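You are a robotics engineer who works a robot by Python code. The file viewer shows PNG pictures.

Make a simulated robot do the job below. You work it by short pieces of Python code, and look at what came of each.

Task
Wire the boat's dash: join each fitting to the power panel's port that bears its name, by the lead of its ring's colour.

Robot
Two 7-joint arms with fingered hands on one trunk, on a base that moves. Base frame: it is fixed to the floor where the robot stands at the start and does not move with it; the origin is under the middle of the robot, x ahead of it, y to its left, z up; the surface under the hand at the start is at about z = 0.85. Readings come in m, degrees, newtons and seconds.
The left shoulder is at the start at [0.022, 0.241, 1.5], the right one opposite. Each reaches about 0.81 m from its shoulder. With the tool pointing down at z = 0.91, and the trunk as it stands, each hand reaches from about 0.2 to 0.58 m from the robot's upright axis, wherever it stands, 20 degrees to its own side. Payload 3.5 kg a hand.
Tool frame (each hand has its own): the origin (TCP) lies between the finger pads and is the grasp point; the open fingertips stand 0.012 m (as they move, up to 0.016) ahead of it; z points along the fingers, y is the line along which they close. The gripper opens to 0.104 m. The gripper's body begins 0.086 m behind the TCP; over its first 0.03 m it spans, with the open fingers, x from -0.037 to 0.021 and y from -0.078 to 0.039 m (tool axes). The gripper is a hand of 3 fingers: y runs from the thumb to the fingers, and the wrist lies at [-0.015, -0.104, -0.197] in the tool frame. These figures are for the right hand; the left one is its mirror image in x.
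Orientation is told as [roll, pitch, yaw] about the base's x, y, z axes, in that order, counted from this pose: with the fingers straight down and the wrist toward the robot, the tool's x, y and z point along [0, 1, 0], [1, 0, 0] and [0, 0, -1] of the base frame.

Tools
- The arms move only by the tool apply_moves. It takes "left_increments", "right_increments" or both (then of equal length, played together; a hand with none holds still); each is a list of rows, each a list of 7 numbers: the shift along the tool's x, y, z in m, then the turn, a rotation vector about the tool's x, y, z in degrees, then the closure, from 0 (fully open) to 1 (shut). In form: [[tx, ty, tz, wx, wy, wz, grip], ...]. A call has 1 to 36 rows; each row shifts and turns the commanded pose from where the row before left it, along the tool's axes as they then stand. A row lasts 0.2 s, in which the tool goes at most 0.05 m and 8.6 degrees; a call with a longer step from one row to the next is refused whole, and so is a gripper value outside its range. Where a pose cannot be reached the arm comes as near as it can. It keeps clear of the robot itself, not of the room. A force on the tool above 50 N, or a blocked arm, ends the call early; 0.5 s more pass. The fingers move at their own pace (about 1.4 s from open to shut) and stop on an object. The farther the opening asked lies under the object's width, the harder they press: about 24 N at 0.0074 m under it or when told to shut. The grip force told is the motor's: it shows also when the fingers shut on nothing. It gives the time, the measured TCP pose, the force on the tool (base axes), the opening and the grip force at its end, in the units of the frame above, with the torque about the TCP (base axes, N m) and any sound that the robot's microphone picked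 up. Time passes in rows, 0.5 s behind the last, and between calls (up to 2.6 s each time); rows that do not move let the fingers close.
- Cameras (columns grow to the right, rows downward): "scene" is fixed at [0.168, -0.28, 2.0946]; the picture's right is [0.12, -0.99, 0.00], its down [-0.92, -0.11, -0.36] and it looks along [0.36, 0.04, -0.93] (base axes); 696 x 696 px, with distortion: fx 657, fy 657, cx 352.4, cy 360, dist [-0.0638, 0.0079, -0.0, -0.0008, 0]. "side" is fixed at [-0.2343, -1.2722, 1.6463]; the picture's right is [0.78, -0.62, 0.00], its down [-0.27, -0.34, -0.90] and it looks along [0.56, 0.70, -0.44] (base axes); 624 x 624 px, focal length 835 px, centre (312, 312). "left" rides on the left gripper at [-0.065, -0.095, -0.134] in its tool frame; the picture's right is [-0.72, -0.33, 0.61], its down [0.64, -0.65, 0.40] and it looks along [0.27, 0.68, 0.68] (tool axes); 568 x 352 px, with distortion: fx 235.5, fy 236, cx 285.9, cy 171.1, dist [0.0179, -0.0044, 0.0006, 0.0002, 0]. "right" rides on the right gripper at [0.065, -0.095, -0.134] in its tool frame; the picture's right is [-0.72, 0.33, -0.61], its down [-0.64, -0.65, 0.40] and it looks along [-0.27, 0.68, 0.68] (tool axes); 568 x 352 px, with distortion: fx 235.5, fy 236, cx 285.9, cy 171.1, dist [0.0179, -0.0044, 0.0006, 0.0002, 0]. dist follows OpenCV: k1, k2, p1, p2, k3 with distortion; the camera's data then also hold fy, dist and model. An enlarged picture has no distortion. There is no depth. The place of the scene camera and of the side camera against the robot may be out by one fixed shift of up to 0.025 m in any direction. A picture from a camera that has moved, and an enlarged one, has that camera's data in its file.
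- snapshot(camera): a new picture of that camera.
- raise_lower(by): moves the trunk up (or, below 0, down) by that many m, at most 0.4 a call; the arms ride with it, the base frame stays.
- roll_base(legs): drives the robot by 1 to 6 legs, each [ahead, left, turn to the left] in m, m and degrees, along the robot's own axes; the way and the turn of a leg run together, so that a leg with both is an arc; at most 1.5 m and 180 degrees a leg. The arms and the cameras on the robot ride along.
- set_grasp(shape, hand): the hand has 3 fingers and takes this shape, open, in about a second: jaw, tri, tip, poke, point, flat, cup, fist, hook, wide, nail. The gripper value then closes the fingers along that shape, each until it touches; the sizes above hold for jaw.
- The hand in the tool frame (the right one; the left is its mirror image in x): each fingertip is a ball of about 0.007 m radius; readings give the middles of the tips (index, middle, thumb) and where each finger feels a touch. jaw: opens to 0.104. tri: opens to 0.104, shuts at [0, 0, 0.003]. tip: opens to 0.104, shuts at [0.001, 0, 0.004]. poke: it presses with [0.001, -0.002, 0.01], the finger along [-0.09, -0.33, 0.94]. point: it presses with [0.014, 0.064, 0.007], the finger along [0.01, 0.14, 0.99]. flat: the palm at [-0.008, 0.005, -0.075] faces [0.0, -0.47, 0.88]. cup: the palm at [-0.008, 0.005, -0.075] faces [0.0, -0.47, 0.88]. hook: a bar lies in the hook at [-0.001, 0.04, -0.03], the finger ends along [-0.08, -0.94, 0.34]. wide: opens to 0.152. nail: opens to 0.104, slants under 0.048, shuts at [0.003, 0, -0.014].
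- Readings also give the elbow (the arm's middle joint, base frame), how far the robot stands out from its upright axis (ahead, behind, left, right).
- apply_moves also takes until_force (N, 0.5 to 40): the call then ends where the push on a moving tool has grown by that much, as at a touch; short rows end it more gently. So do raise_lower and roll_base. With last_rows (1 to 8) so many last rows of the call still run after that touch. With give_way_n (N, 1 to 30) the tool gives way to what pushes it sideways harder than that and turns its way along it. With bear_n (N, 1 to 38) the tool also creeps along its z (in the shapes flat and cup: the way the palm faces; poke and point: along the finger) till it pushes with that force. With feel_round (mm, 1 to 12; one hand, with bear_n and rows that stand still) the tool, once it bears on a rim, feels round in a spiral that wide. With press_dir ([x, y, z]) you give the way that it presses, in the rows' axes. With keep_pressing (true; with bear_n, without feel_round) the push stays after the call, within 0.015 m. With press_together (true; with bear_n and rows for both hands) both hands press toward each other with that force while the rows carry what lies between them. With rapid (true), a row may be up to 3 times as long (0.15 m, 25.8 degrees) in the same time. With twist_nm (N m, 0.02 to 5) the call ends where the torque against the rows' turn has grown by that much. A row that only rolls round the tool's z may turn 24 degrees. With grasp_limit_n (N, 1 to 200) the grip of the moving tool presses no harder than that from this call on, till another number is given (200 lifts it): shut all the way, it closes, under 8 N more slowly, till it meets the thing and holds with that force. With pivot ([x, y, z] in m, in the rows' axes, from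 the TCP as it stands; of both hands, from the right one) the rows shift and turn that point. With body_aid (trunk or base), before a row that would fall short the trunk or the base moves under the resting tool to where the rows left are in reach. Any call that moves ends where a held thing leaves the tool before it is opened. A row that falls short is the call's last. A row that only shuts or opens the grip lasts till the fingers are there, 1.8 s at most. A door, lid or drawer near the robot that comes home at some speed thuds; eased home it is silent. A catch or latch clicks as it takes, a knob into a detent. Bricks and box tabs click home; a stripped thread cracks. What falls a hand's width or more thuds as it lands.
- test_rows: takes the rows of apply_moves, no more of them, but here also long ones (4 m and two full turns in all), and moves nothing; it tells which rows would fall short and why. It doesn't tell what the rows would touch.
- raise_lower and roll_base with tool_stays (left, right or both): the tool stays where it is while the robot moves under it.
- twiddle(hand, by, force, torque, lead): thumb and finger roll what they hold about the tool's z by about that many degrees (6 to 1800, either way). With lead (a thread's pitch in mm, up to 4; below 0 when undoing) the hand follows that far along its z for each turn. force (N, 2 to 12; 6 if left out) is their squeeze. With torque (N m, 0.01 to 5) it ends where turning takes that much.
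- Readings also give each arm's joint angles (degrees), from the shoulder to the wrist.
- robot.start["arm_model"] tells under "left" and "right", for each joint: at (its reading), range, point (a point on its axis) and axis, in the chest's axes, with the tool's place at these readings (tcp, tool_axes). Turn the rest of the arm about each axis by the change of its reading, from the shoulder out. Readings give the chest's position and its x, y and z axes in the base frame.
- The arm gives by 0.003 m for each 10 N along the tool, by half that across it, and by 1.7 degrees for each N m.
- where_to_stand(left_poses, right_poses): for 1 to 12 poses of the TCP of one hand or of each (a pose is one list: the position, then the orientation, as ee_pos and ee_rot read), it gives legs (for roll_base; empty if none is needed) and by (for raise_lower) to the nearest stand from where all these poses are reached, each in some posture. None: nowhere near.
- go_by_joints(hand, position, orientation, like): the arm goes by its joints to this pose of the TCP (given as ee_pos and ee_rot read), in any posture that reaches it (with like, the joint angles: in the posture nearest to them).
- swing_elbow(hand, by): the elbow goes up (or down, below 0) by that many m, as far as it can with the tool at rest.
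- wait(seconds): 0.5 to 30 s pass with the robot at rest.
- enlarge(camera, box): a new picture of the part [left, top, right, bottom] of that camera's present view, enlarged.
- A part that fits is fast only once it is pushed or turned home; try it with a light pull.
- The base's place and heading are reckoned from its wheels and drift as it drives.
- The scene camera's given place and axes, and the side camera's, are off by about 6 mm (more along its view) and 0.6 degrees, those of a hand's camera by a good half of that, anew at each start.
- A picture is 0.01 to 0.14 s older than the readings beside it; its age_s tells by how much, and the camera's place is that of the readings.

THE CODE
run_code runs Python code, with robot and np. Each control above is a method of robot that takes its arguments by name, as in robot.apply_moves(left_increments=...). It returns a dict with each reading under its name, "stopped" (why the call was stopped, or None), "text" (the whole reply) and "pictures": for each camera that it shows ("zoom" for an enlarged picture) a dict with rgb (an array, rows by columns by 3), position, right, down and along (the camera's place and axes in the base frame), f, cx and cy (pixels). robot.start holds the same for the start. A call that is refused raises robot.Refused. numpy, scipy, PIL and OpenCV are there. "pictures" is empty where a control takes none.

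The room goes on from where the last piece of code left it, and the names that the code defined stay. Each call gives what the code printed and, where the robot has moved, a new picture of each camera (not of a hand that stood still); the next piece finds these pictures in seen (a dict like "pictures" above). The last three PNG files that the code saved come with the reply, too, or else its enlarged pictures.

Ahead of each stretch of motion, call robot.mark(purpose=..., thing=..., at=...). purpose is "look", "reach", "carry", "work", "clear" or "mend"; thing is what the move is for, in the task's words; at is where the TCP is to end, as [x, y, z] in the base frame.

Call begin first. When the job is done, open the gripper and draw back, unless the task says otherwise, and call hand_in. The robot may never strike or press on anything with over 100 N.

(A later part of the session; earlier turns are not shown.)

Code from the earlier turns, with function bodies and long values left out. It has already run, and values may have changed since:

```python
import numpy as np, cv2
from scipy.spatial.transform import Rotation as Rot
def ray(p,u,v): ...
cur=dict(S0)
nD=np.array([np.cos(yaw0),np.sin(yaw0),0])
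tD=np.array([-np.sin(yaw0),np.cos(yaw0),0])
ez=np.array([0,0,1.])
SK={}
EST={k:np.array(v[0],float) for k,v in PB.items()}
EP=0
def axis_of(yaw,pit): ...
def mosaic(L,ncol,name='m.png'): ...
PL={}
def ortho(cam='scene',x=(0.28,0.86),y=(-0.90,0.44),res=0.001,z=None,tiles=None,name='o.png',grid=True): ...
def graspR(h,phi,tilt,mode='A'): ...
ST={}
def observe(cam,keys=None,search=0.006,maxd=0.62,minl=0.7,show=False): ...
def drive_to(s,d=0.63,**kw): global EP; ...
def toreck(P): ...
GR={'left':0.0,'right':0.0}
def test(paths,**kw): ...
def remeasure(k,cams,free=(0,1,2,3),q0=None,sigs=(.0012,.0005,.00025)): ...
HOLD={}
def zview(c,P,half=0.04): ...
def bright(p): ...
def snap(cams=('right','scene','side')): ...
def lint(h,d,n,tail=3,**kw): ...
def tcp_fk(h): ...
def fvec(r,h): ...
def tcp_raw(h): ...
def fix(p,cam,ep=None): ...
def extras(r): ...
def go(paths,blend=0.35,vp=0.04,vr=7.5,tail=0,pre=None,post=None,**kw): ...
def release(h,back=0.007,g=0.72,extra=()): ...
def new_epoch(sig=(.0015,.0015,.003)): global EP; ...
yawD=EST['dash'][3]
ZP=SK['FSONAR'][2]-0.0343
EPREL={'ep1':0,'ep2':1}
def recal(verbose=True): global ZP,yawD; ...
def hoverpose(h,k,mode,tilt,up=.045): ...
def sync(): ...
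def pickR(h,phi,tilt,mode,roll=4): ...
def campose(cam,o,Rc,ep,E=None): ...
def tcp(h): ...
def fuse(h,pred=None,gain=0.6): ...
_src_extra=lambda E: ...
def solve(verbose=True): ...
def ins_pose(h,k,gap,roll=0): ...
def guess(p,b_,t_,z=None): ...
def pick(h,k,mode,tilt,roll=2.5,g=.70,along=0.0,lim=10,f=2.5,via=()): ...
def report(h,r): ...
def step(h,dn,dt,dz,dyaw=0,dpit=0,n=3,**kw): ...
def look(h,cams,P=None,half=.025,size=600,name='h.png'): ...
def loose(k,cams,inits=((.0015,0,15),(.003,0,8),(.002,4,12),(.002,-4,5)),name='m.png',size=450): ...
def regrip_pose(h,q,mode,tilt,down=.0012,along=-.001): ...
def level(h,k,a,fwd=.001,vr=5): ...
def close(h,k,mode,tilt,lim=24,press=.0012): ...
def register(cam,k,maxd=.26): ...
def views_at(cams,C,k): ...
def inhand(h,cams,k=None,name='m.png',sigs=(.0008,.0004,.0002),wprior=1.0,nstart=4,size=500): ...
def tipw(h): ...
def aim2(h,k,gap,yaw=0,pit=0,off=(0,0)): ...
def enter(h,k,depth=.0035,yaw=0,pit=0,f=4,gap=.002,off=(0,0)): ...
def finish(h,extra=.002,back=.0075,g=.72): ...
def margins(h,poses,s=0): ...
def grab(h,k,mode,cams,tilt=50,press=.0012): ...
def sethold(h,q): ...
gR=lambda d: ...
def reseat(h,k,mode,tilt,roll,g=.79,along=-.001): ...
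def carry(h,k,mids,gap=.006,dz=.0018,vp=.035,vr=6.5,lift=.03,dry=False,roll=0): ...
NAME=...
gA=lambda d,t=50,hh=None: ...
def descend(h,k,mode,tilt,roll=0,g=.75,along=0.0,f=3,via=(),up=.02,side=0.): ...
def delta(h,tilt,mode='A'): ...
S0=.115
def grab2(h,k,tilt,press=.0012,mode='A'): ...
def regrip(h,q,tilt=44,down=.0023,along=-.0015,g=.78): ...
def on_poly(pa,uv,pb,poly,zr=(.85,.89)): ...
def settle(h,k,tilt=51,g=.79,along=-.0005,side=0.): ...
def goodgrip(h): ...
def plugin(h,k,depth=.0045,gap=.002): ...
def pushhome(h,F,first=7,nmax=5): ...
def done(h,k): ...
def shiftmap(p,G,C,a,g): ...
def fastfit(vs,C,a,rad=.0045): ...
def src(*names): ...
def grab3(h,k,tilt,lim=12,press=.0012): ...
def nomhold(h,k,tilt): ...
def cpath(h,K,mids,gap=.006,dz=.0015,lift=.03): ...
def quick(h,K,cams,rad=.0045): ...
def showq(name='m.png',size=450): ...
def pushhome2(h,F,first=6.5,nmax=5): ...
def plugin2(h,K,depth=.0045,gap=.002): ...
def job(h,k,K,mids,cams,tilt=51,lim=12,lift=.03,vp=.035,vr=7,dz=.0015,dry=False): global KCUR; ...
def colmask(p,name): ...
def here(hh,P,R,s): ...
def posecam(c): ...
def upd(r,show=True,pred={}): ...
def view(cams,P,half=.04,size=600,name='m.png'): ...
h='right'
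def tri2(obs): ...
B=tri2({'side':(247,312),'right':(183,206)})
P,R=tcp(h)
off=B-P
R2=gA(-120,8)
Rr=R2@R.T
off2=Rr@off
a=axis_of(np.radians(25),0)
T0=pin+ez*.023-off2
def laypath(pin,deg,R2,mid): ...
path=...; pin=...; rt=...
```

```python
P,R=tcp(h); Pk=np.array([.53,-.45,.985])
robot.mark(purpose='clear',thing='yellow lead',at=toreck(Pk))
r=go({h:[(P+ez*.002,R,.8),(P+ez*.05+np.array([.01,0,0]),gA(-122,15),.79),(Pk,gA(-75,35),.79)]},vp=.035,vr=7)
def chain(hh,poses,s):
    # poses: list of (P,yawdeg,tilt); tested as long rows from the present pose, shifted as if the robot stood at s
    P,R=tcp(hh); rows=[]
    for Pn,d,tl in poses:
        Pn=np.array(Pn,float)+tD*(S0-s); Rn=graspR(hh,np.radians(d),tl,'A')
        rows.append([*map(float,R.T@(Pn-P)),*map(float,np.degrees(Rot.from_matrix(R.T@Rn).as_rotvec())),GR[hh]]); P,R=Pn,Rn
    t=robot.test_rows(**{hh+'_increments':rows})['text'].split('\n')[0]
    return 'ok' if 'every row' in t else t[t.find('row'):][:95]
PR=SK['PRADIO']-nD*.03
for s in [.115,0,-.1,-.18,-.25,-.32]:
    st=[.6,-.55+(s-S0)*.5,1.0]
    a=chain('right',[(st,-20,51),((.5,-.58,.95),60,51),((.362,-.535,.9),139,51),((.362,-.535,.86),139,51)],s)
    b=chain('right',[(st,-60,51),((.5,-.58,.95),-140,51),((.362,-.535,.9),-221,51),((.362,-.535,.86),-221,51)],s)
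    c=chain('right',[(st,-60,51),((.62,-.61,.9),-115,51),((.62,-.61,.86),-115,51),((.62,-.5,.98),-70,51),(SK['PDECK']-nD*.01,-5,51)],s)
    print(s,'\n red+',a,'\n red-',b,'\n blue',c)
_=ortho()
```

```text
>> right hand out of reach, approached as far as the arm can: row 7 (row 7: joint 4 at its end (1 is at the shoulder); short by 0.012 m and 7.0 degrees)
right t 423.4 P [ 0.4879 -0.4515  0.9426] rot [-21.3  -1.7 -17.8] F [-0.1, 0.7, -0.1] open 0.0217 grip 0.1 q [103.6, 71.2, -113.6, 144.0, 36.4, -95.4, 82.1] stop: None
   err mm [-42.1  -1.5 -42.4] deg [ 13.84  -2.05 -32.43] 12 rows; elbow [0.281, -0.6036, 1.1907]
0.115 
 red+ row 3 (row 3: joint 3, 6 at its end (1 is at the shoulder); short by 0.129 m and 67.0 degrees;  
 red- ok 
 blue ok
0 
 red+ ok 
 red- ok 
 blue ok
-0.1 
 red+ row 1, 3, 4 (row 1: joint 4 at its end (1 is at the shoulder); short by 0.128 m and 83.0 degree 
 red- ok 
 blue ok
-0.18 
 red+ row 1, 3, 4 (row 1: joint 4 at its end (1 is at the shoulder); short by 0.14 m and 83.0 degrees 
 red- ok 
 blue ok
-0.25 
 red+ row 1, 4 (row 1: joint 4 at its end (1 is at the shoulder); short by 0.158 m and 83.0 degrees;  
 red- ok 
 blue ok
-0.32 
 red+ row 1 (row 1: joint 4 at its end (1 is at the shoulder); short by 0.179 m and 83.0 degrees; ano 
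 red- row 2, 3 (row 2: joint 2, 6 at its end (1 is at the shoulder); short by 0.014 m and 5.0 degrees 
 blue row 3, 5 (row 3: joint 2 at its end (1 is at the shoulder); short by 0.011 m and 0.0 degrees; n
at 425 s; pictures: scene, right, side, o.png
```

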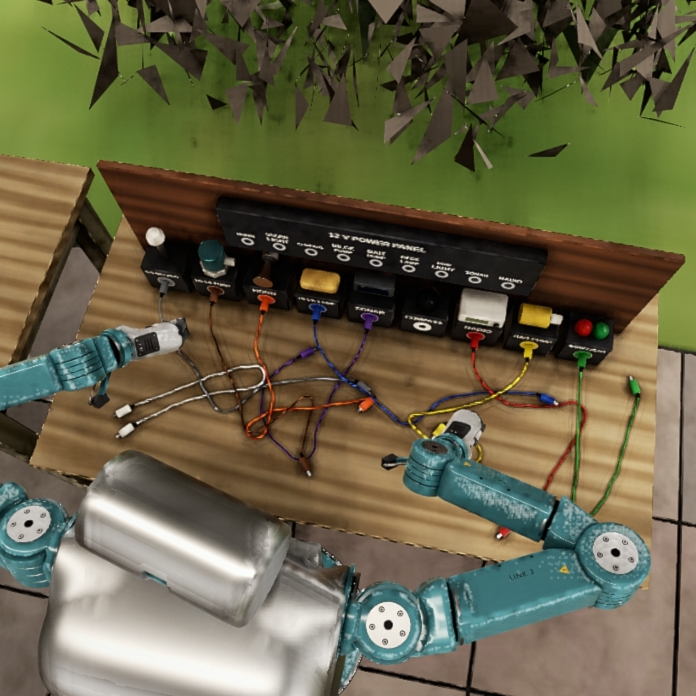

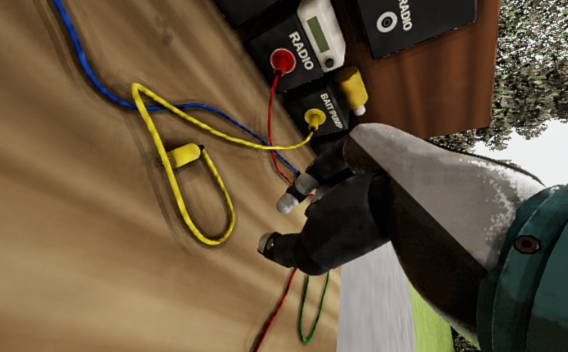

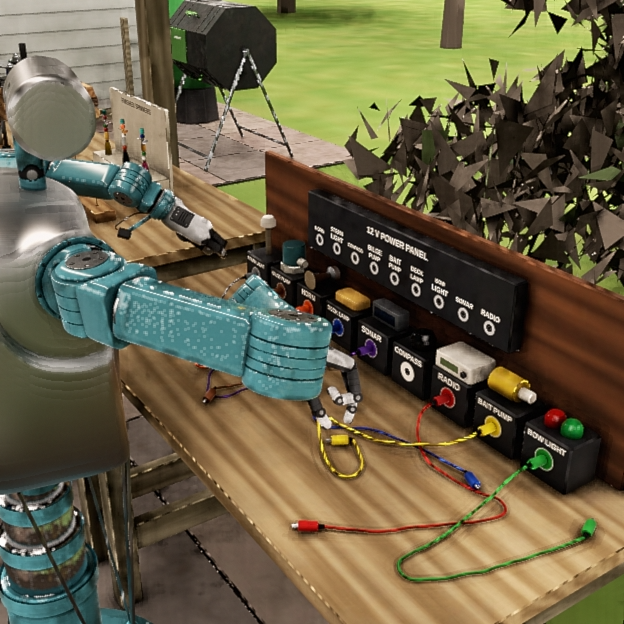

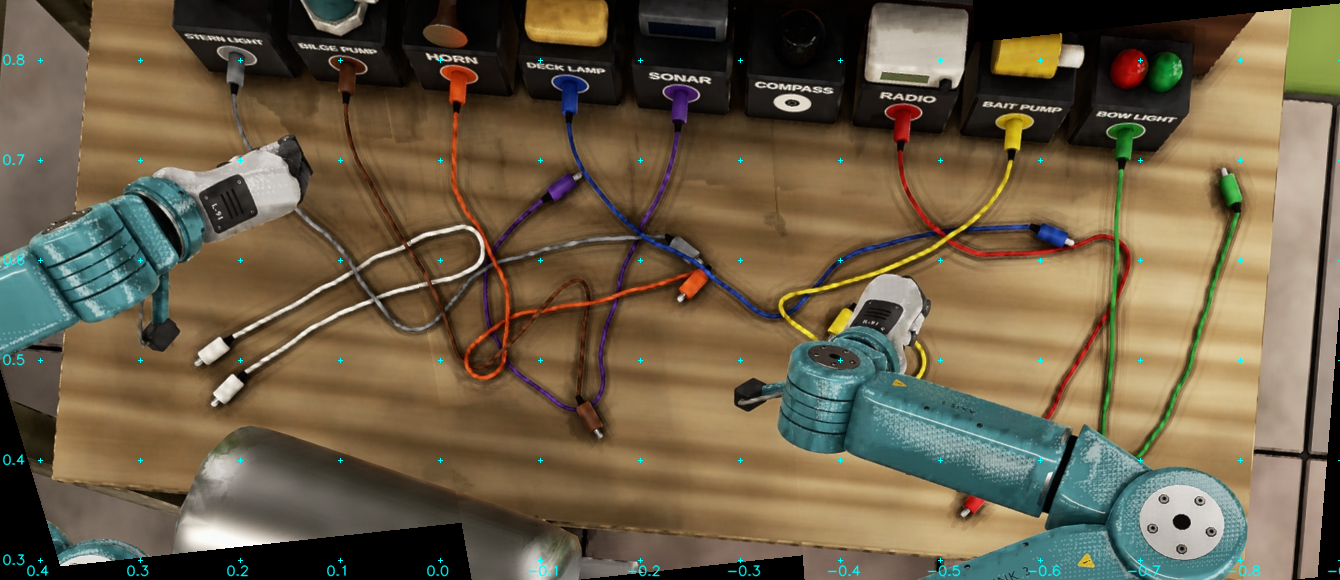

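```python
cand={'brown1':((.44,-.15),-155,'PBILGE'),'orangeB':((.575,-.25),-225,'PHORN'),'grey2':((.61,-.245),-125,'PSTERN'),'yellow':((.535,-.40),-230,'PBAIT')}
for k,(p,d,K) in cand.items():
    print(k)
    for s in [.35,.25,.115,0,-.1]:
        y0=p[1]
        a=chain('right',[((.55,y0-.05,.97),-125,40),((*p,.92),max(d,-175),51),((*p,.89),d,51),((*p,.86),d,51),((.58,y0,.98),max(d/2,-110),51),(SK[K]-nD*.01,-5,51)],s)
        print('  R',s,a[:80])
    for s in [-.2,-.3,-.4,-.5]:
        if k=='grey2': continue
        a=chain('left',[((.6,y0+.05,.97),60,45),((*p,.92),min(d+360,130),51),((*p,.89),d+360,51),((*p,.86),d+360,51),((.58,y0,.98),70,51),(SK[K]-nD*.01,-5,51)],s)
        print('  L',s,a[:80])
```

```text
brown1
  R 0.35 ok
  R 0.25 ok
  R 0.115 ok
  R 0 row 1, 2, 3, 4, 5, 6 (row 1: joint 2, 6 at its end (1 is at the shoulder); short
  R -0.1 row 1, 2, 3, 4, 5, 6 (row 1: joint 2, 6 at its end (1 is at the shoulder); short
  L -0.2 ok
  L -0.3 ok
  L -0.4 ok
  L -0.5 row 6 (row 6: the arm is stretched; short by 0.024 m and 8.0 degrees; no clear p
orangeB
  R 0.35 row 3, 4, 5 (row 3: joint 3, 6 at its end (1 is at the shoulder); short by 0.016
  R 0.25 row 3, 4, 5 (row 3: joint 3, 6 at its end (1 is at the shoulder); short by 0.02 
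  R 0.115 row 2, 3, 4, 5 (row 2: joint 3, 6 at its end (1 is at the shoulder); short by 0.
  R 0 row 2, 3, 4, 5, 6 (row 2: joint 2, 6 at its end (1 is at the shoulder); short by
  R -0.1 row 1, 2, 3, 4, 5, 6 (row 1: joint 2, 6 at its end (1 is at the shoulder); short
  L -0.2 ok
  L -0.3 row 6 (row 6: the arm is stretched; short by 0.019 m and 4.0 degrees; no clear p
  L -0.4 row 6 (row 6: the arm is stretched; short by 0.063 m and 13.0 degrees; no clear 
  L -0.5 row 6 (row 6: the arm is stretched; short by 0.111 m and 25.0 degrees; no clear 
grey2
  R 0.35 ok
  R 0.25 ok
  R 0.115 ok
  R 0 row 2, 3, 4, 5 (row 2: joint 2, 6 at its end (1 is at the shoulder); short by 0.
  R -0.1 row 1, 2, 3, 4, 5, 6 (row 1: joint 2, 6 at its end (1 is at the shoulder); short
yellow
  R 0.35 row 3, 4, 5 (row 3: the arm is stretched; short by 0.019 m and 34.0 degrees; ano
  R 0.25 row 3, 4, 5 (row 3: joint 3, 6 at its end (1 is at the shoulder); short by 0.012
  R 0.115 row 3, 4, 5 (row 3: joint 3, 6 at its end (1 is at the shoulder); short by 0.007
  R 0 row 3, 5 (row 3: joint 3, 6 at its end (1 is at the shoulder); short by 0.019 m 
  R -0.1 row 2, 3, 4, 5 (row 2: joint 2, 3, 6 at its end (1 is at the shoulder); short by
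  L -0.2 row 2, 3, 4, 5 (row 2: joint 2, 6 at its end (1 is at the shoulder); short by 0.
  L -0.3 ok
  L -0.4 row 6 (row 6: joint 3 at its end (1 is at the shoulder); short by 0.067 m and 19
  L -0.5 ok
at 425 s; pictures: scene, side
```

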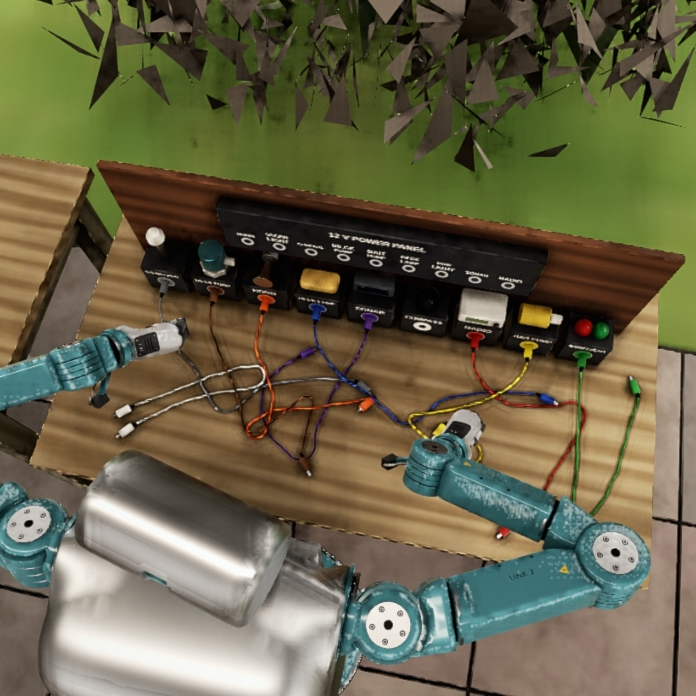

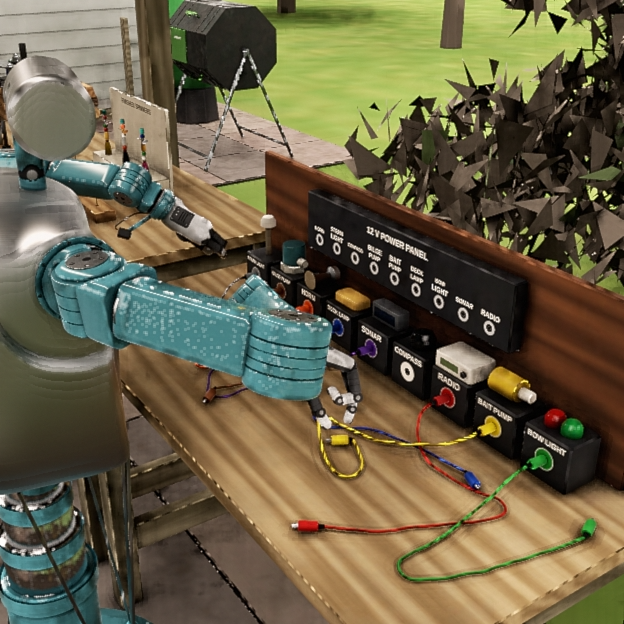

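```python
for s in [-.2,-.23,-.26]:
    print(s)
    print(' white',chain('left',[((.55,.15,.95),90,51),((.51,.228,.86),125,51),((.43,.36,1.08),115,51),((.55,.05,1.05),50,51),((.66,-.3,.93),-5,51),(SK['FCOMPASS']-nD*.005,-5,51)],s))
    print(' PHORN',chain('left',[(SK['PHORN']-nD*.05,-5,51),(SK['PHORN']-nD*.004,-5,51)],s))
    print(' yellow',chain('left',[((.6,-.35,.97),60,45),((.535,-.4,.89),130,51),((.535,-.4,.86),130,51)],s))
    print(' purple',chain('left',[((.62,-.1,.97),-20,45),((.671,-.122,.86),-54,51),((.62,-.3,1.),-20,51),(SK['PSONAR']-nD*.004,-5,51)],s))
    print(' grey',chain('left',[((.6,-.2,.97),60,45),((.6,-.24,.92),150,51),((.61,-.245,.86),235,51)],s),'|',chain('left',[((.6,-.2,.97),-60,45),((.61,-.245,.86),-125,51)],s))
    print(' green',chain('right',[((.6,-.7,.97),-60,40),((.65,-.78,.92),0,51),((.67,-.79,.86),20,51),(SK['PBOW']-nD*.004,-5,51)],s))
    print(' blue',chain('right',[((.6,-.7,.97),-90,40),((.62,-.61,.86),-112,51),((.62,-.5,.98),-70,51),(SK['PDECK']-nD*.004,-5,51)],s))
```

```text
-0.2
 white ok
 PHORN ok
 yellow row 2, 3 (row 2: joint 2, 6 at its end (1 is at the shoulder); short by 0.022 m and 14.0 degree
 purple ok
 grey row 3 (row 3: joint 3, 6 at its end (1 is at the shoulder); short by 0.055 m and 76.0 degrees;  | row 2 (row 2: joint 6, 7 at its end (1 is at the shoulder); short by 0.055 m and 30.0 degrees; 
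 green ok
 blue ok
-0.23
 white ok
 PHORN ok
 yellow row 2, 3 (row 2: joint 2, 6 at its end (1 is at the shoulder); short by 0.004 m and 2.0 degrees
 purple ok
 grey row 3 (row 3: joint 3, 6 at its end (1 is at the shoulder); short by 0.051 m and 71.0 degrees;  | row 2 (row 2: joint 6, 7 at its end (1 is at the shoulder); short by 0.06 m and 33.0 degrees; t
 green ok
 blue ok
-0.26
 white ok
 PHORN row 2 (row 2: the arm is stretched; short by 0.013 m and 0.0 degrees; the last pose is in reach
 yellow ok
 purple row 2 (row 2: joint 7 at its end (1 is at the shoulder); short by 0.011 m and 3.0 degrees; anot
 grey row 3 (row 3: joint 3, 6 at its end (1 is at the shoulder); short by 0.048 m and 67.0 degrees;  | row 2 (row 2: joint 6, 7 at its end (1 is at the shoulder); short by 0.068 m and 38.0 degrees; 
 green ok
 blue ok
at 425 s; pictures: scene, side
```

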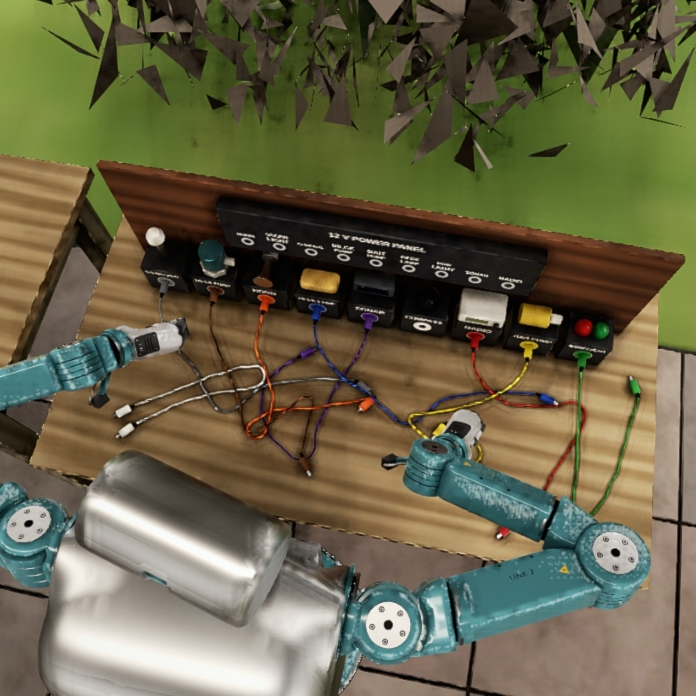

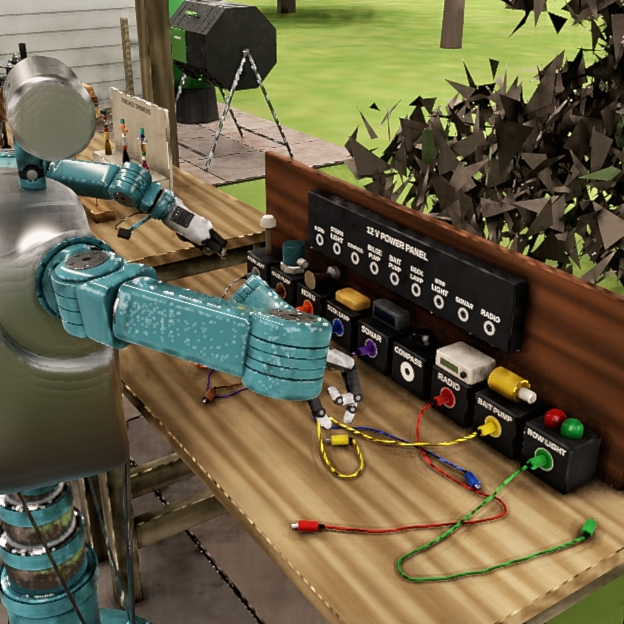

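```python
S1=-.21
robot.mark(purpose='reach',thing='white lead',at=toreck(tcp('left')[0]+tD*(S1-S0)))
r=drive_to(S1); extras(r); S0=S1; print(ST['robot x, y, heading'],ST['stopped'])
EPREL['ep%d'%EP]=EP-1
snap(['left','right','scene','side'])
observe('left',search=.012); observe('right',search=.012); recal()
observe('left',search=.005); observe('right',search=.005)
print(tcp('left')[0],tcp('right')[0],EST['ep%d'%EP])
```

```text
[0.1026, -0.396, -5.2] None
left {'FCOMPASS': (-4.2, -0.2, 18.15), 'PBILGE': (-4.8, -0.8, 12.09), 'PRADIO': (-3.8, -0.7, 12.16)}
right {}
dash [ 748.6 -241.9  891.6  -85.2] +- [0.8 0.9 0.5 1.5]
right [-1.3 -4.5 -4.3 -0.5 -1.9  4.8] +- [0.7 0.6 0.7 1.6 1.4 1.2]
left [ 3.2  0.8  4.  -2.6  2.7 -1.1] +- [0.6 0.6 0.5 1.5 1.1 0.9]
bleft [ 0.3 -0.3 -0.3] +- [0.6 0.6 0.6]
bright [-0.3  0.3  0.2] +- [0.6 0.6 0.5]
ep4 [-2.3  2.4  1.3] +- [1.1 2.5 3.8]
r1:3:0.7 l1:10:0.9 r1:1:0.6 r1:1:0.5 r2:1:1.2 l2:10:0.9 l2:4:1.3 l2:2:0.5 l2:1:1.0 l2:4:1.0 r3:3:1.7 l3:4:0.2 r3:5:1.3 l4:3:0.7 cost 30.6
left {'FCOMPASS': (-0.2, -0.8, 18.21), 'PBILGE': (-0.0, -0.8, 12.12), 'PRADIO': (-0.0, -0.7, 12.18)}
right {}
[ 0.6075 -0.1984  1.0024] [ 0.4574 -0.7691  0.9412] [-0.0023  0.0024  0.0013]
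at 427 s; pictures: scene, right, left, side, 1662_zoom.png, 1663_zoom.png, 1664_zoom.png
```

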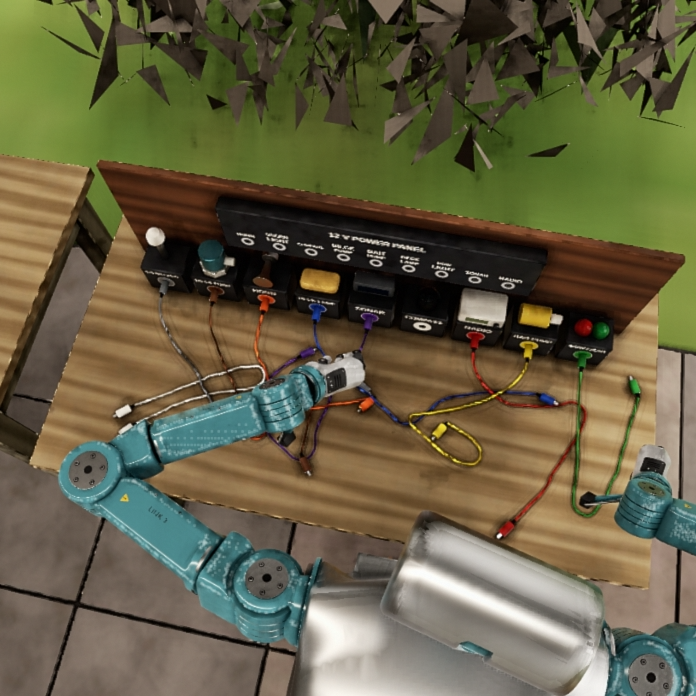

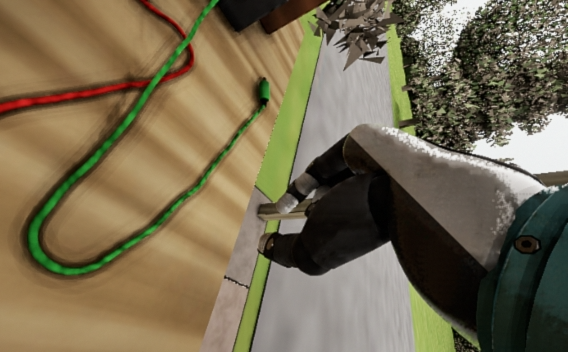

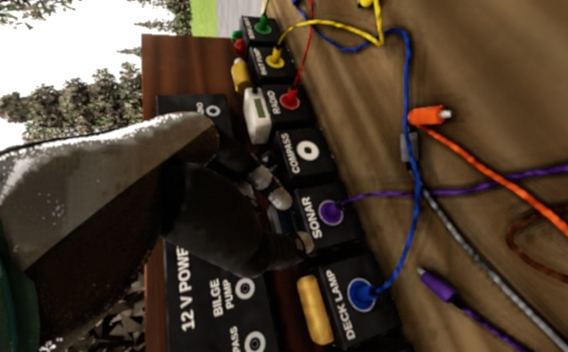

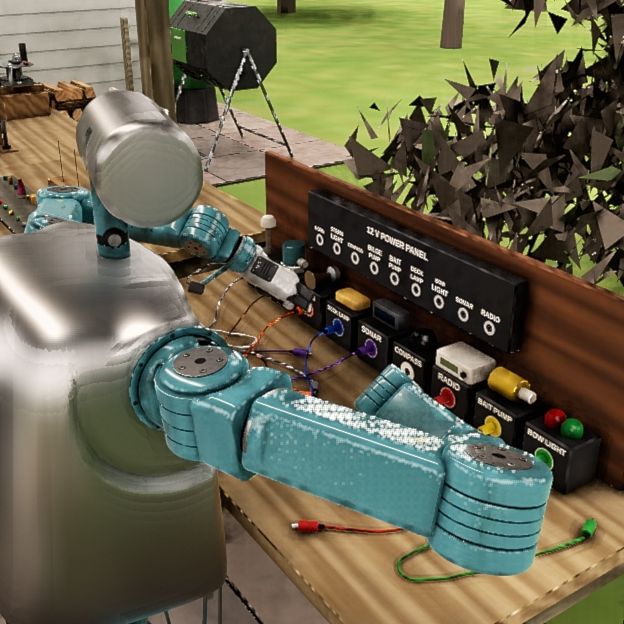

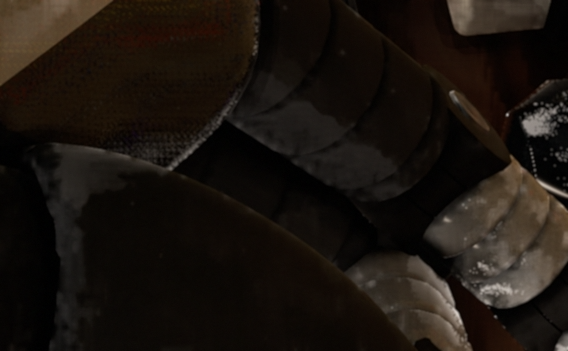

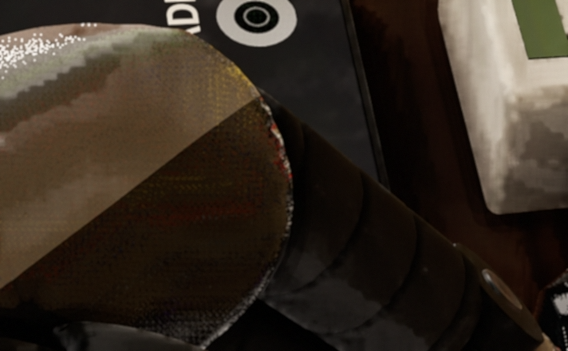

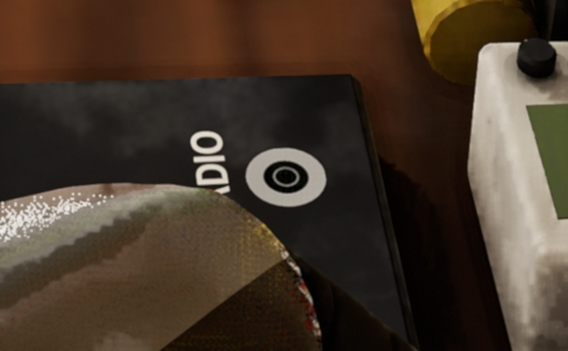

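```python
h='left';k='white1'
NAME['FCOMPASS']=NAME.get('FCOMPASS','white lead to COMPASS'); print(NAME)
q,o=remeasure(k,['scene'],q0=[.508,.228,ZP,np.radians(123),0],free=(0,1,3),sigs=(.003,.0012,.0005,.00025)); PL[k]=q
Ph,Rh=hoverpose(h,k,'A',51,.04)
path=[(np.array([.57,.02,.99]),gA(70,48),.77),(Ph+ez*.02,Rh,.78),(Ph,Rh,.78)]
rt=test({h:path},vp=.04,vr=7.5)
if 'every row' in rt['text']:
    robot.mark(purpose='reach',thing=NAME['FCOMPASS'],at=toreck(q[:3]))
    r=go({h:path},vp=.04,vr=7.5,tail=1)
    q,o2=remeasure(k,['left','scene'],free=(0,1,2,3)); PL[k]=q
    q,o3=remeasure(k,['left'],q0=np.r_[q[:2],ZP,q[3:]],free=(0,1,3))
    mosaic(o+o2+o3,4)
```

```text
{'FSTERN': 'grey plug for the STERN LIGHT fitting', 'FBILGE': 'brown plug for the BILGE PUMP fitting', 'FHORN': 'orange plug for the HORN fitting', 'FDECK': 'blue plug for the DECK LAMP fitting', 'FSONAR': 'purple plug for the SONAR fitting', 'FCOMPASS': 'white plug for the COMPASS fitting', 'FRADIO': 'red plug for the RADIO fitting', 'FBAIT': 'yellow plug for the BAIT PUMP fitting', 'FBOW': 'green plug for the BOW LIGHT fitting', 'PHORN': "orange plug for the power panel's HORN port", 'PSTERN': "grey plug for the power panel's STERN LIGHT port", 'PCOMPASS': "white plug for the power panel's COMPASS port", 'PBILGE': "brown plug for the power panel's BILGE PUMP port", 'PBAIT': "yellow plug for the power panel's BAIT PUMP port", 'PDECK': "blue plug for the power panel's DECK LAMP port", 'PBOW': "green plug for the power panel's BOW LIGHT port", 'PSONAR': "purple plug for the power panel's SONAR port", 'PRADIO': "red plug for the power panel's RADIO port"}
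white1 ['scene'] [0.5085 0.2247 0.8573] [126.6   0. ] score 0.6 moved mm [ 0.5 -3.3  0. ]
18 rows: every row is in reach | left fingertips at the last pose, as now bent (base frame): [[0.532, 0.228, 0.895], [0.535, 0.188, 0.934], [0.501, 0.205, 0.895]]
left t 430.9 P [0.5152 0.2157 0.8968] rot [51.   0.1 36.7] F [0.4, -0.8, -0.6] open 0.0228 grip 0.0 q [59.7, 80.9, -77.9, 101.5, 24.2, -93.9, 56.4] stop: None
   err mm [-0.4  0.6 -0.5] deg [-0.06  0.08  0.09] 19 rows; elbow [0.2864, 0.1292, 1.1505]
white1 ['left', 'scene'] [0.5079 0.2246 0.8574] [126.2   0. ] score 0.39 moved mm [-0.5 -0.1  0.1]
white1 ['left'] [0.5075 0.2251 0.8573] [127.1   0. ] score 0.45 moved mm [-0.5  0.4  0. ]
at 431 s; pictures: scene, left, side, m.png
```

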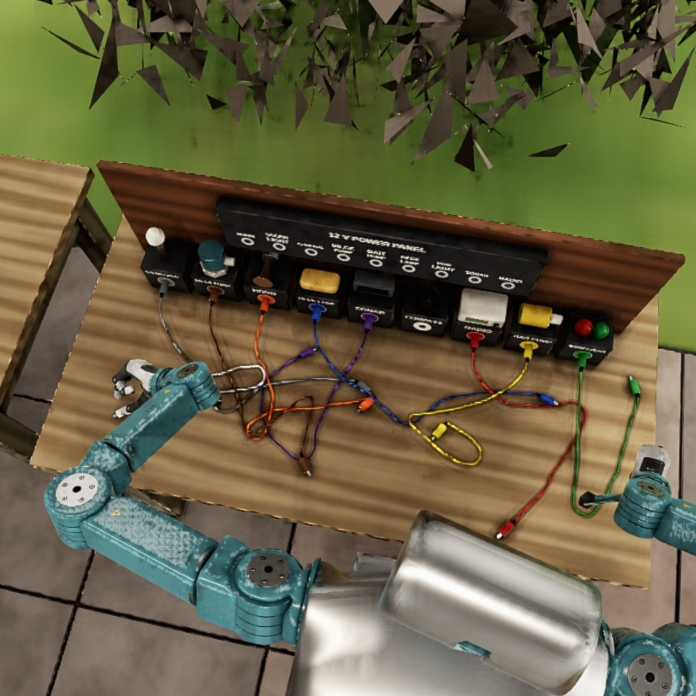

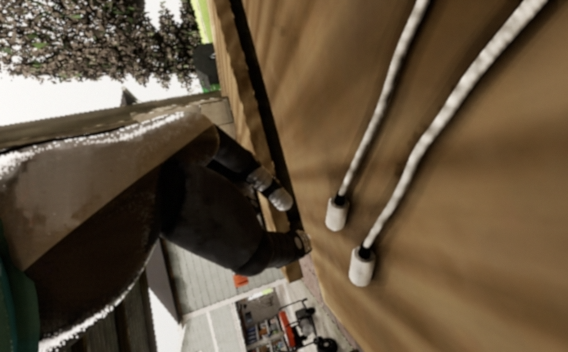

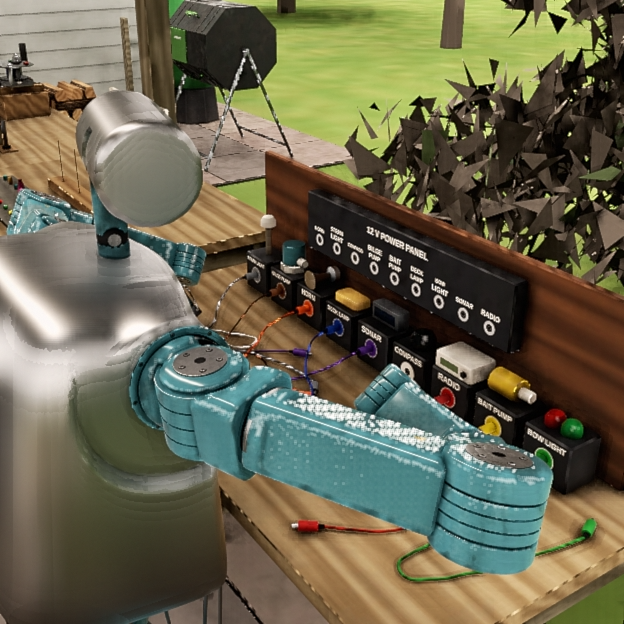

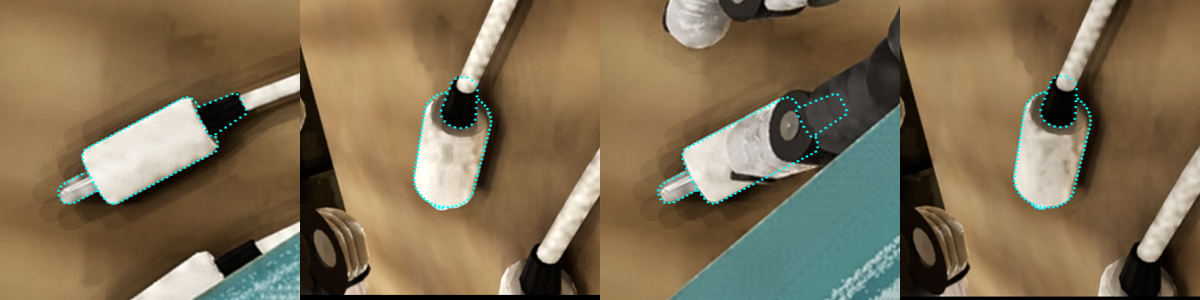

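```python
PL[k][:2]=[.5078,.2248]; PL[k][3]=np.radians(126.5)
r=descend(h,k,'A',51,g=.79,along=-.0005,up=.018)
P,R=tcp(h)
pull=[(P+np.array([-.005,.008,.025]),R,1.),(np.array([.44,.345,.96]),gA(122,51),1.),(np.array([.385,.44,1.11]),gA(115,51),1.)]
nomhold(h,k,51)
rest=[(np.array([.50,.20,1.12]),gA(70,51),1.),(np.array([.60,-.15,1.0]),gA(15,51),1.)]+cpath(h,'FCOMPASS',[],lift=0)
rt=test({h:pull},vp=.04,vr=7); rt2=test({h:pull+rest},vp=.04,vr=7)
if 'every row' in rt['text'] and 'every row' in rt2['text'] and tcp(h)[0][2]<.8625:
    KCUR='FCOMPASS'
    if grab3(h,k,51,12):
        robot.mark(purpose='carry',thing=NAME[KCUR]+': draw the lead out from under the others',at=toreck(pull[-1][0]))
        r=go({h:pull},vp=.04,vr=7); print(ST[h+'_fingertips'],ST.get(h+'_touch')); delta(h,51)
```

```text
left t 431.8 P [0.5103 0.223  0.8644] rot [50.9  0.1 36.6] F [0.0, 0.6, -0.6] open 0.0228 grip 0.0 q [56.4, 79.2, -79.4, 97.9, 22.5, -90.1, 59.7] stop: None
   err mm [ 0.3  0.1 -0.3] deg [-0.14  0.02  0.08] 3 rows; elbow [0.2875, 0.1271, 1.1392]
  >> left_touch: [[-0.0022, 0.0196, 0.0121], -, -] | stopped in row 7 (left hand): the force on the tool changed by as much as was asked; the commanded pose now lies on the row's line, as far along as the tool got
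left t 433.7 P [0.5099 0.225  0.8598] rot [50.9  0.2 36.5] F [0.3, 0.0, 1.4] open 0.023 grip 0.1 q [55.7, 78.9, -79.5, 97.4, 22.2, -89.5, 60.3] stop: stopped in row 7 (left hand): the force on the tool changed by as much as was asked; the commanded pose now lies on the row's line, as far along as the tool got
TCP over table mm 10.0 tips [[-0.0009, 0.0177, 0.0044], [0.0089, -0.0044, -0.0467], [-0.0007, -0.0194, 0.0026]]
12 rows: every row is in reach | left fingertips at the last pose, as now bent (base frame): [[0.403, 0.447, 1.108], [0.397, 0.407, 1.147], [0.37, 0.43, 1.108]]
35 rows: every row is in reach | left fingertips at the last pose, as now bent (base frame): [[0.713, -0.369, 0.892], [0.681, -0.344, 0.931], [0.715, -0.332, 0.893]]
  >> left_mean force: [0.43, 0.47, 2.43] | left_touch: [[-0.0011, 0.0083, 0.0046], -, [-0.0009, -0.0074, 0.0016]] | right_mean force: [-0.02, -0.27, 0.11]
left t 434.7 P [0.51   0.2251 0.8598] rot [51.  -0.1 36.6] F [0.8, 0.7, 2.1] open 0.0192 grip 12.2 q [55.7, 78.8, -79.5, 97.2, 22.1, -89.5, 60.3] stop: None
touch down 2.7 tips down 2.3
[[-0.001, 0.0124, 0.0037], [0.0084, -0.0041, -0.0543], [-0.0006, -0.0119, 0.0016]] [[-0.0011, 0.0083, 0.0046], None, [-0.0009, -0.0074, 0.0016]]
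  >> left_touch: [[-0.0007, 0.0066, 0.0032], -, [-0.0001, -0.0069, 0.0024]]
left t 437.5 P [0.3858 0.4401 1.1088] rot [51.  0. 25.] F [0.1, 1.0, 0.0] open 0.0152 grip 5.3 q [56.3, 122.8, -66.8, 89.0, 52.7, -44.7, 12.0] stop: None
   err mm [ 0.8  0.1 -1.2] deg [-0.    0.   -0.02] 11 rows; elbow [0.1203, 0.1184, 1.2939]
[[-0.001, 0.0124, 0.0037], [0.0079, -0.002, -0.0588], [0.0002, -0.0123, 0.0018]] [[-0.0007, 0.0066, 0.0032], None, [-0.0001, -0.0069, 0.0024]]
touch down 2.1 tips down 2.0
at 438 s; pictures: scene, left, side
```

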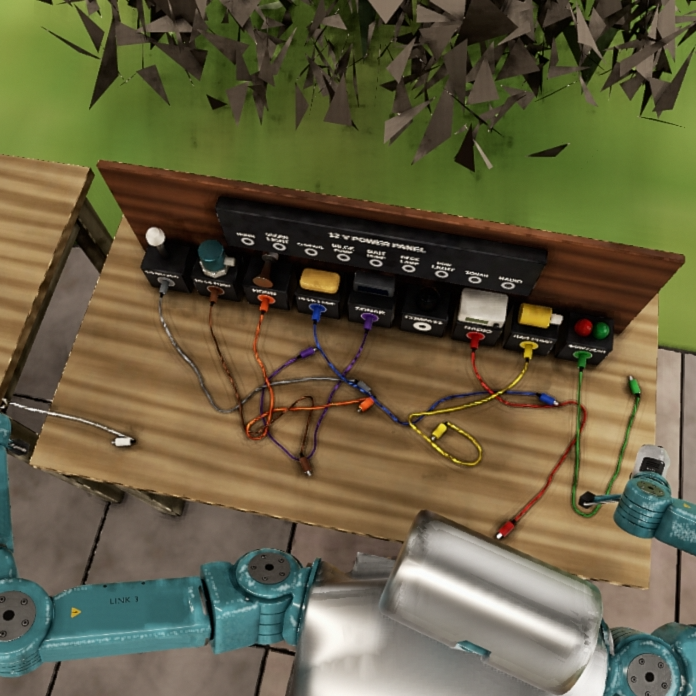

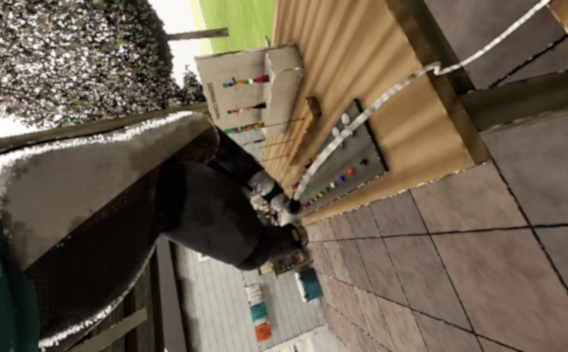

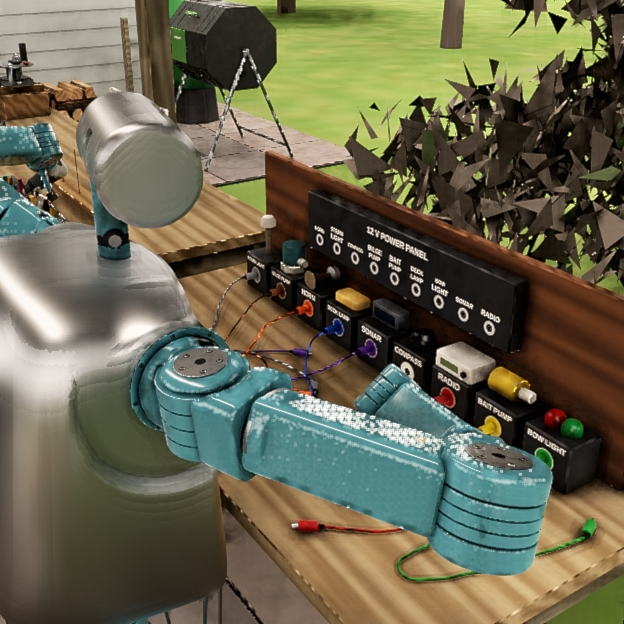

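```python
def finishjob(h,K,path,cams,vp=.04,vr=7,tilt=51):
    robot.mark(purpose='carry',thing=NAME[K],at=toreck(path[-1][0]))
    r=go({h:path},vp=vp,vr=vr,tail=1); print(ST[h+'_fingertips'],ST.get(h+'_touch')); delta(h,tilt)
    if r['stopped'] or 'out of reach' in r['text']: return 'stopped'
    t=ST.get(h+'_touch')
    if not(t and t[0] is not None and t[2] is not None): return 'lost'
    q,s,d=quick(h,K,cams)
    if s<.17 or d>.0062 or abs(q[3]-yawD)>.16 or abs(q[4])>.16: showq(); return 'fit?'
    sethold(h,q); ok=plugin2(h,K)
    if ok: done(h,K)
    showq(); return 'done' if ok else 'notin'
def plugin2(h,K,depth=.0045,gap=.002):
    sg=1 if h=='right' else -1
    robot.mark(purpose='work',thing=NAME[K]+': push it home',at=toreck(aim2(h,K,-.009)[0]))
    r=enter(h,K,depth,yaw=sg*.7,pit=0,gap=gap,f=5.5); delta(h,HOLD[h]['tilt'])
    if r['stopped'] or h+'_mean force' not in r: return False
    F=np.array(fvec(r,h))
    if F[0]<-4.6: print('entry force high'); return False
    return pushhome2(h,F)
rest=[(np.array([.50,.20,1.13]),gA(70,51),1.),(np.array([.60,-.15,1.02]),gA(15,51),1.)]+cpath(h,'FCOMPASS',[],lift=0,dz=.0005)
print(finishjob(h,'FCOMPASS',rest,['left','scene']))
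```

```text
>> left_touch: [[-0.0008, 0.0068, 0.0043], -, [-0.001, -0.007, 0.0027]]
left t 444.5 P [ 0.7095 -0.3471  0.8952] rot [ 51.   -0.1 -94.9] F [-0.1, 0.2, -0.3] open 0.0128 grip 5.9 q [63.3, 39.8, -74.2, 97.8, 43.0, -28.6, -40.2] stop: None
   err mm [0.1 0.2 0.1] deg [-0.1   0.01 -0.04] 26 rows; elbow [0.4183, -0.0064, 1.0606]
[[-0.0019, 0.0122, 0.0042], [0.0093, -0.0016, -0.0588], [0.0003, -0.0134, 0.0024]] [[-0.0008, 0.0068, 0.0043], None, [-0.001, -0.007, 0.0027]]
touch down 2.9 tips down 2.7
 reg left [-0.7 -0.1 -1.9] 0.09
fit 0.223 tip-socket [-1.9 -1.9  1.1] yaw,pitch off [-2.1  3.3] shift [ 3.9 -1.6 -0.8] below TCP 3.8
F n,t,z [-0.82 -0.1  -0.18] T [-0.04, 0.01, -0.01] TCP [-25.2  -0.4   4.3] rot [47.6, 0.0, -93.7] grip 5.8 [[-0.0013, 0.0074, 0.003], None, [-0.0021, -0.0073, 0.0033]] None []
touch down 3.3 tips down 2.7
F n,t,z [-8.22  0.24 -0.16] T [0.01, 0.0, 0.01] TCP [-23.1  -0.8   2.4] rot [47.4, 0.0, -93.6] grip 24.2 [[-0.0021, 0.008, 0.0023], None, [-0.0015, -0.0074, 0.0016]] None []
F n,t,z [-13.98  -0.63  -0.49] T [-0.02, 0.02, -0.02] TCP [-22.4  -1.4   2.6] rot [47.0, -0.2, -93.7] grip 24.2 [[-0.0008, 0.0073, 0.0034], None, [-0.0028, -0.0064, 0.0019]] None []
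notin
at 450 s; pictures: scene, left, side, m.png
```

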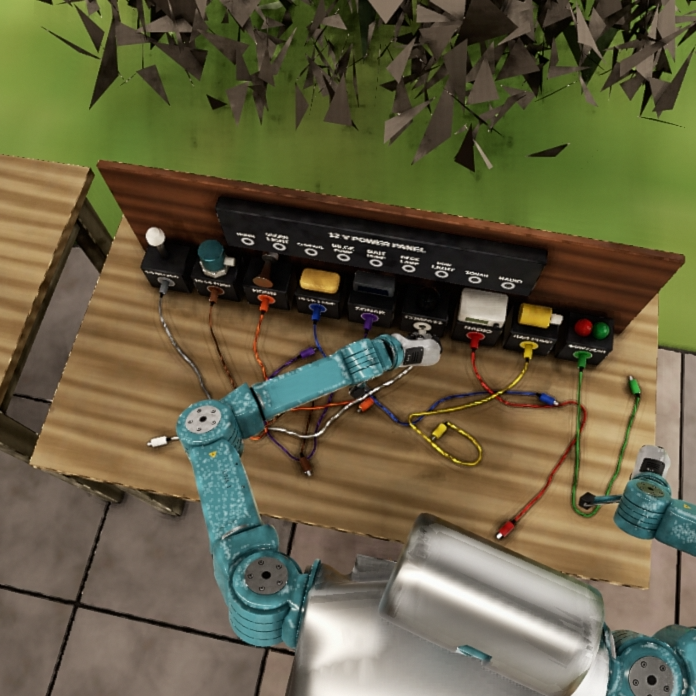

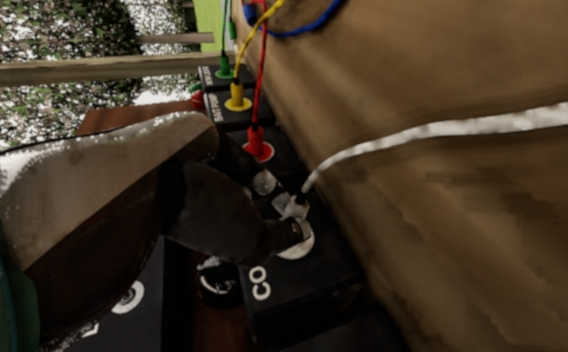

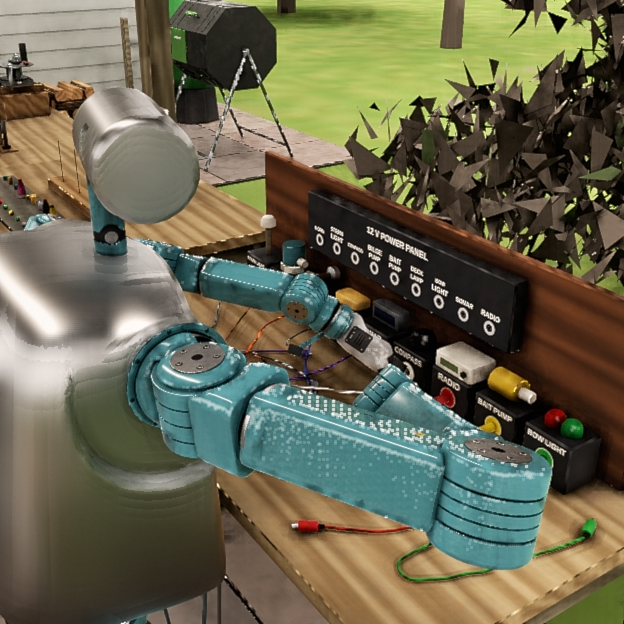

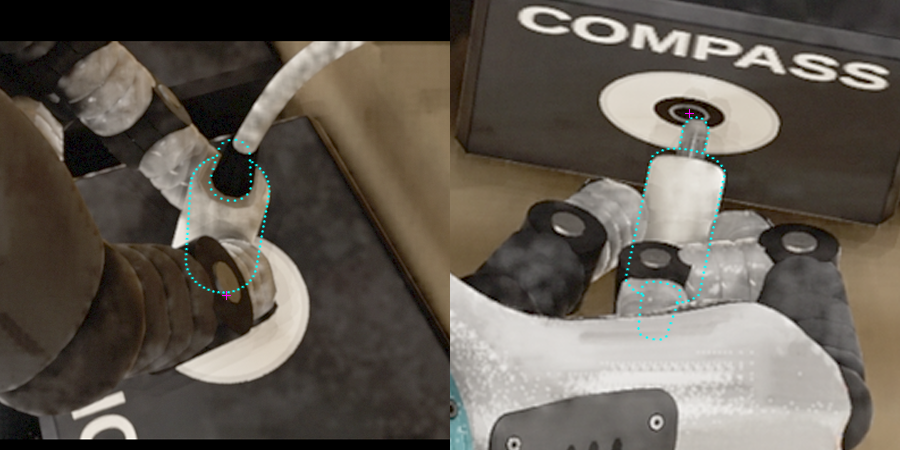

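```python
Pz=SK['FCOMPASS']-nD*.012
vs=[bright(zview(c,Pz,.035)) for c in ['left','scene']]
r=step(h,-9,0.8,0.5,n=3,grasp_limit_n=12); print(ST[h+'_fingertips'])
vs+=[bright(zview(c,Pz,.035)) for c in ['left','scene']]
def pad(a,size=700):
    hh=int(size*a.shape[0]/a.shape[1]); return cv2.copyMakeBorder(cv2.resize(a,(size,hh),interpolation=cv2.INTER_CUBIC),0,size-hh,0,0,0)
mosaic([pad(v['rgb']) for v in vs],2); VS=vs
```

```text
F n,t,z [-4.07  0.24 -0.9 ] T [0.02, 0.04, 0.0] TCP [-25.2   0.4   3.2] rot [47.4, -0.1, -93.5] grip 12.8 [[-0.0012, 0.0065, 0.0031], None, [-0.0001, -0.0075, 0.0033]] None []
[[-0.001, 0.011, 0.0029], [0.0087, -0.0015, -0.0593], [0.0011, -0.013, 0.003]]
at 451 s; pictures: scene, side, m.png
```

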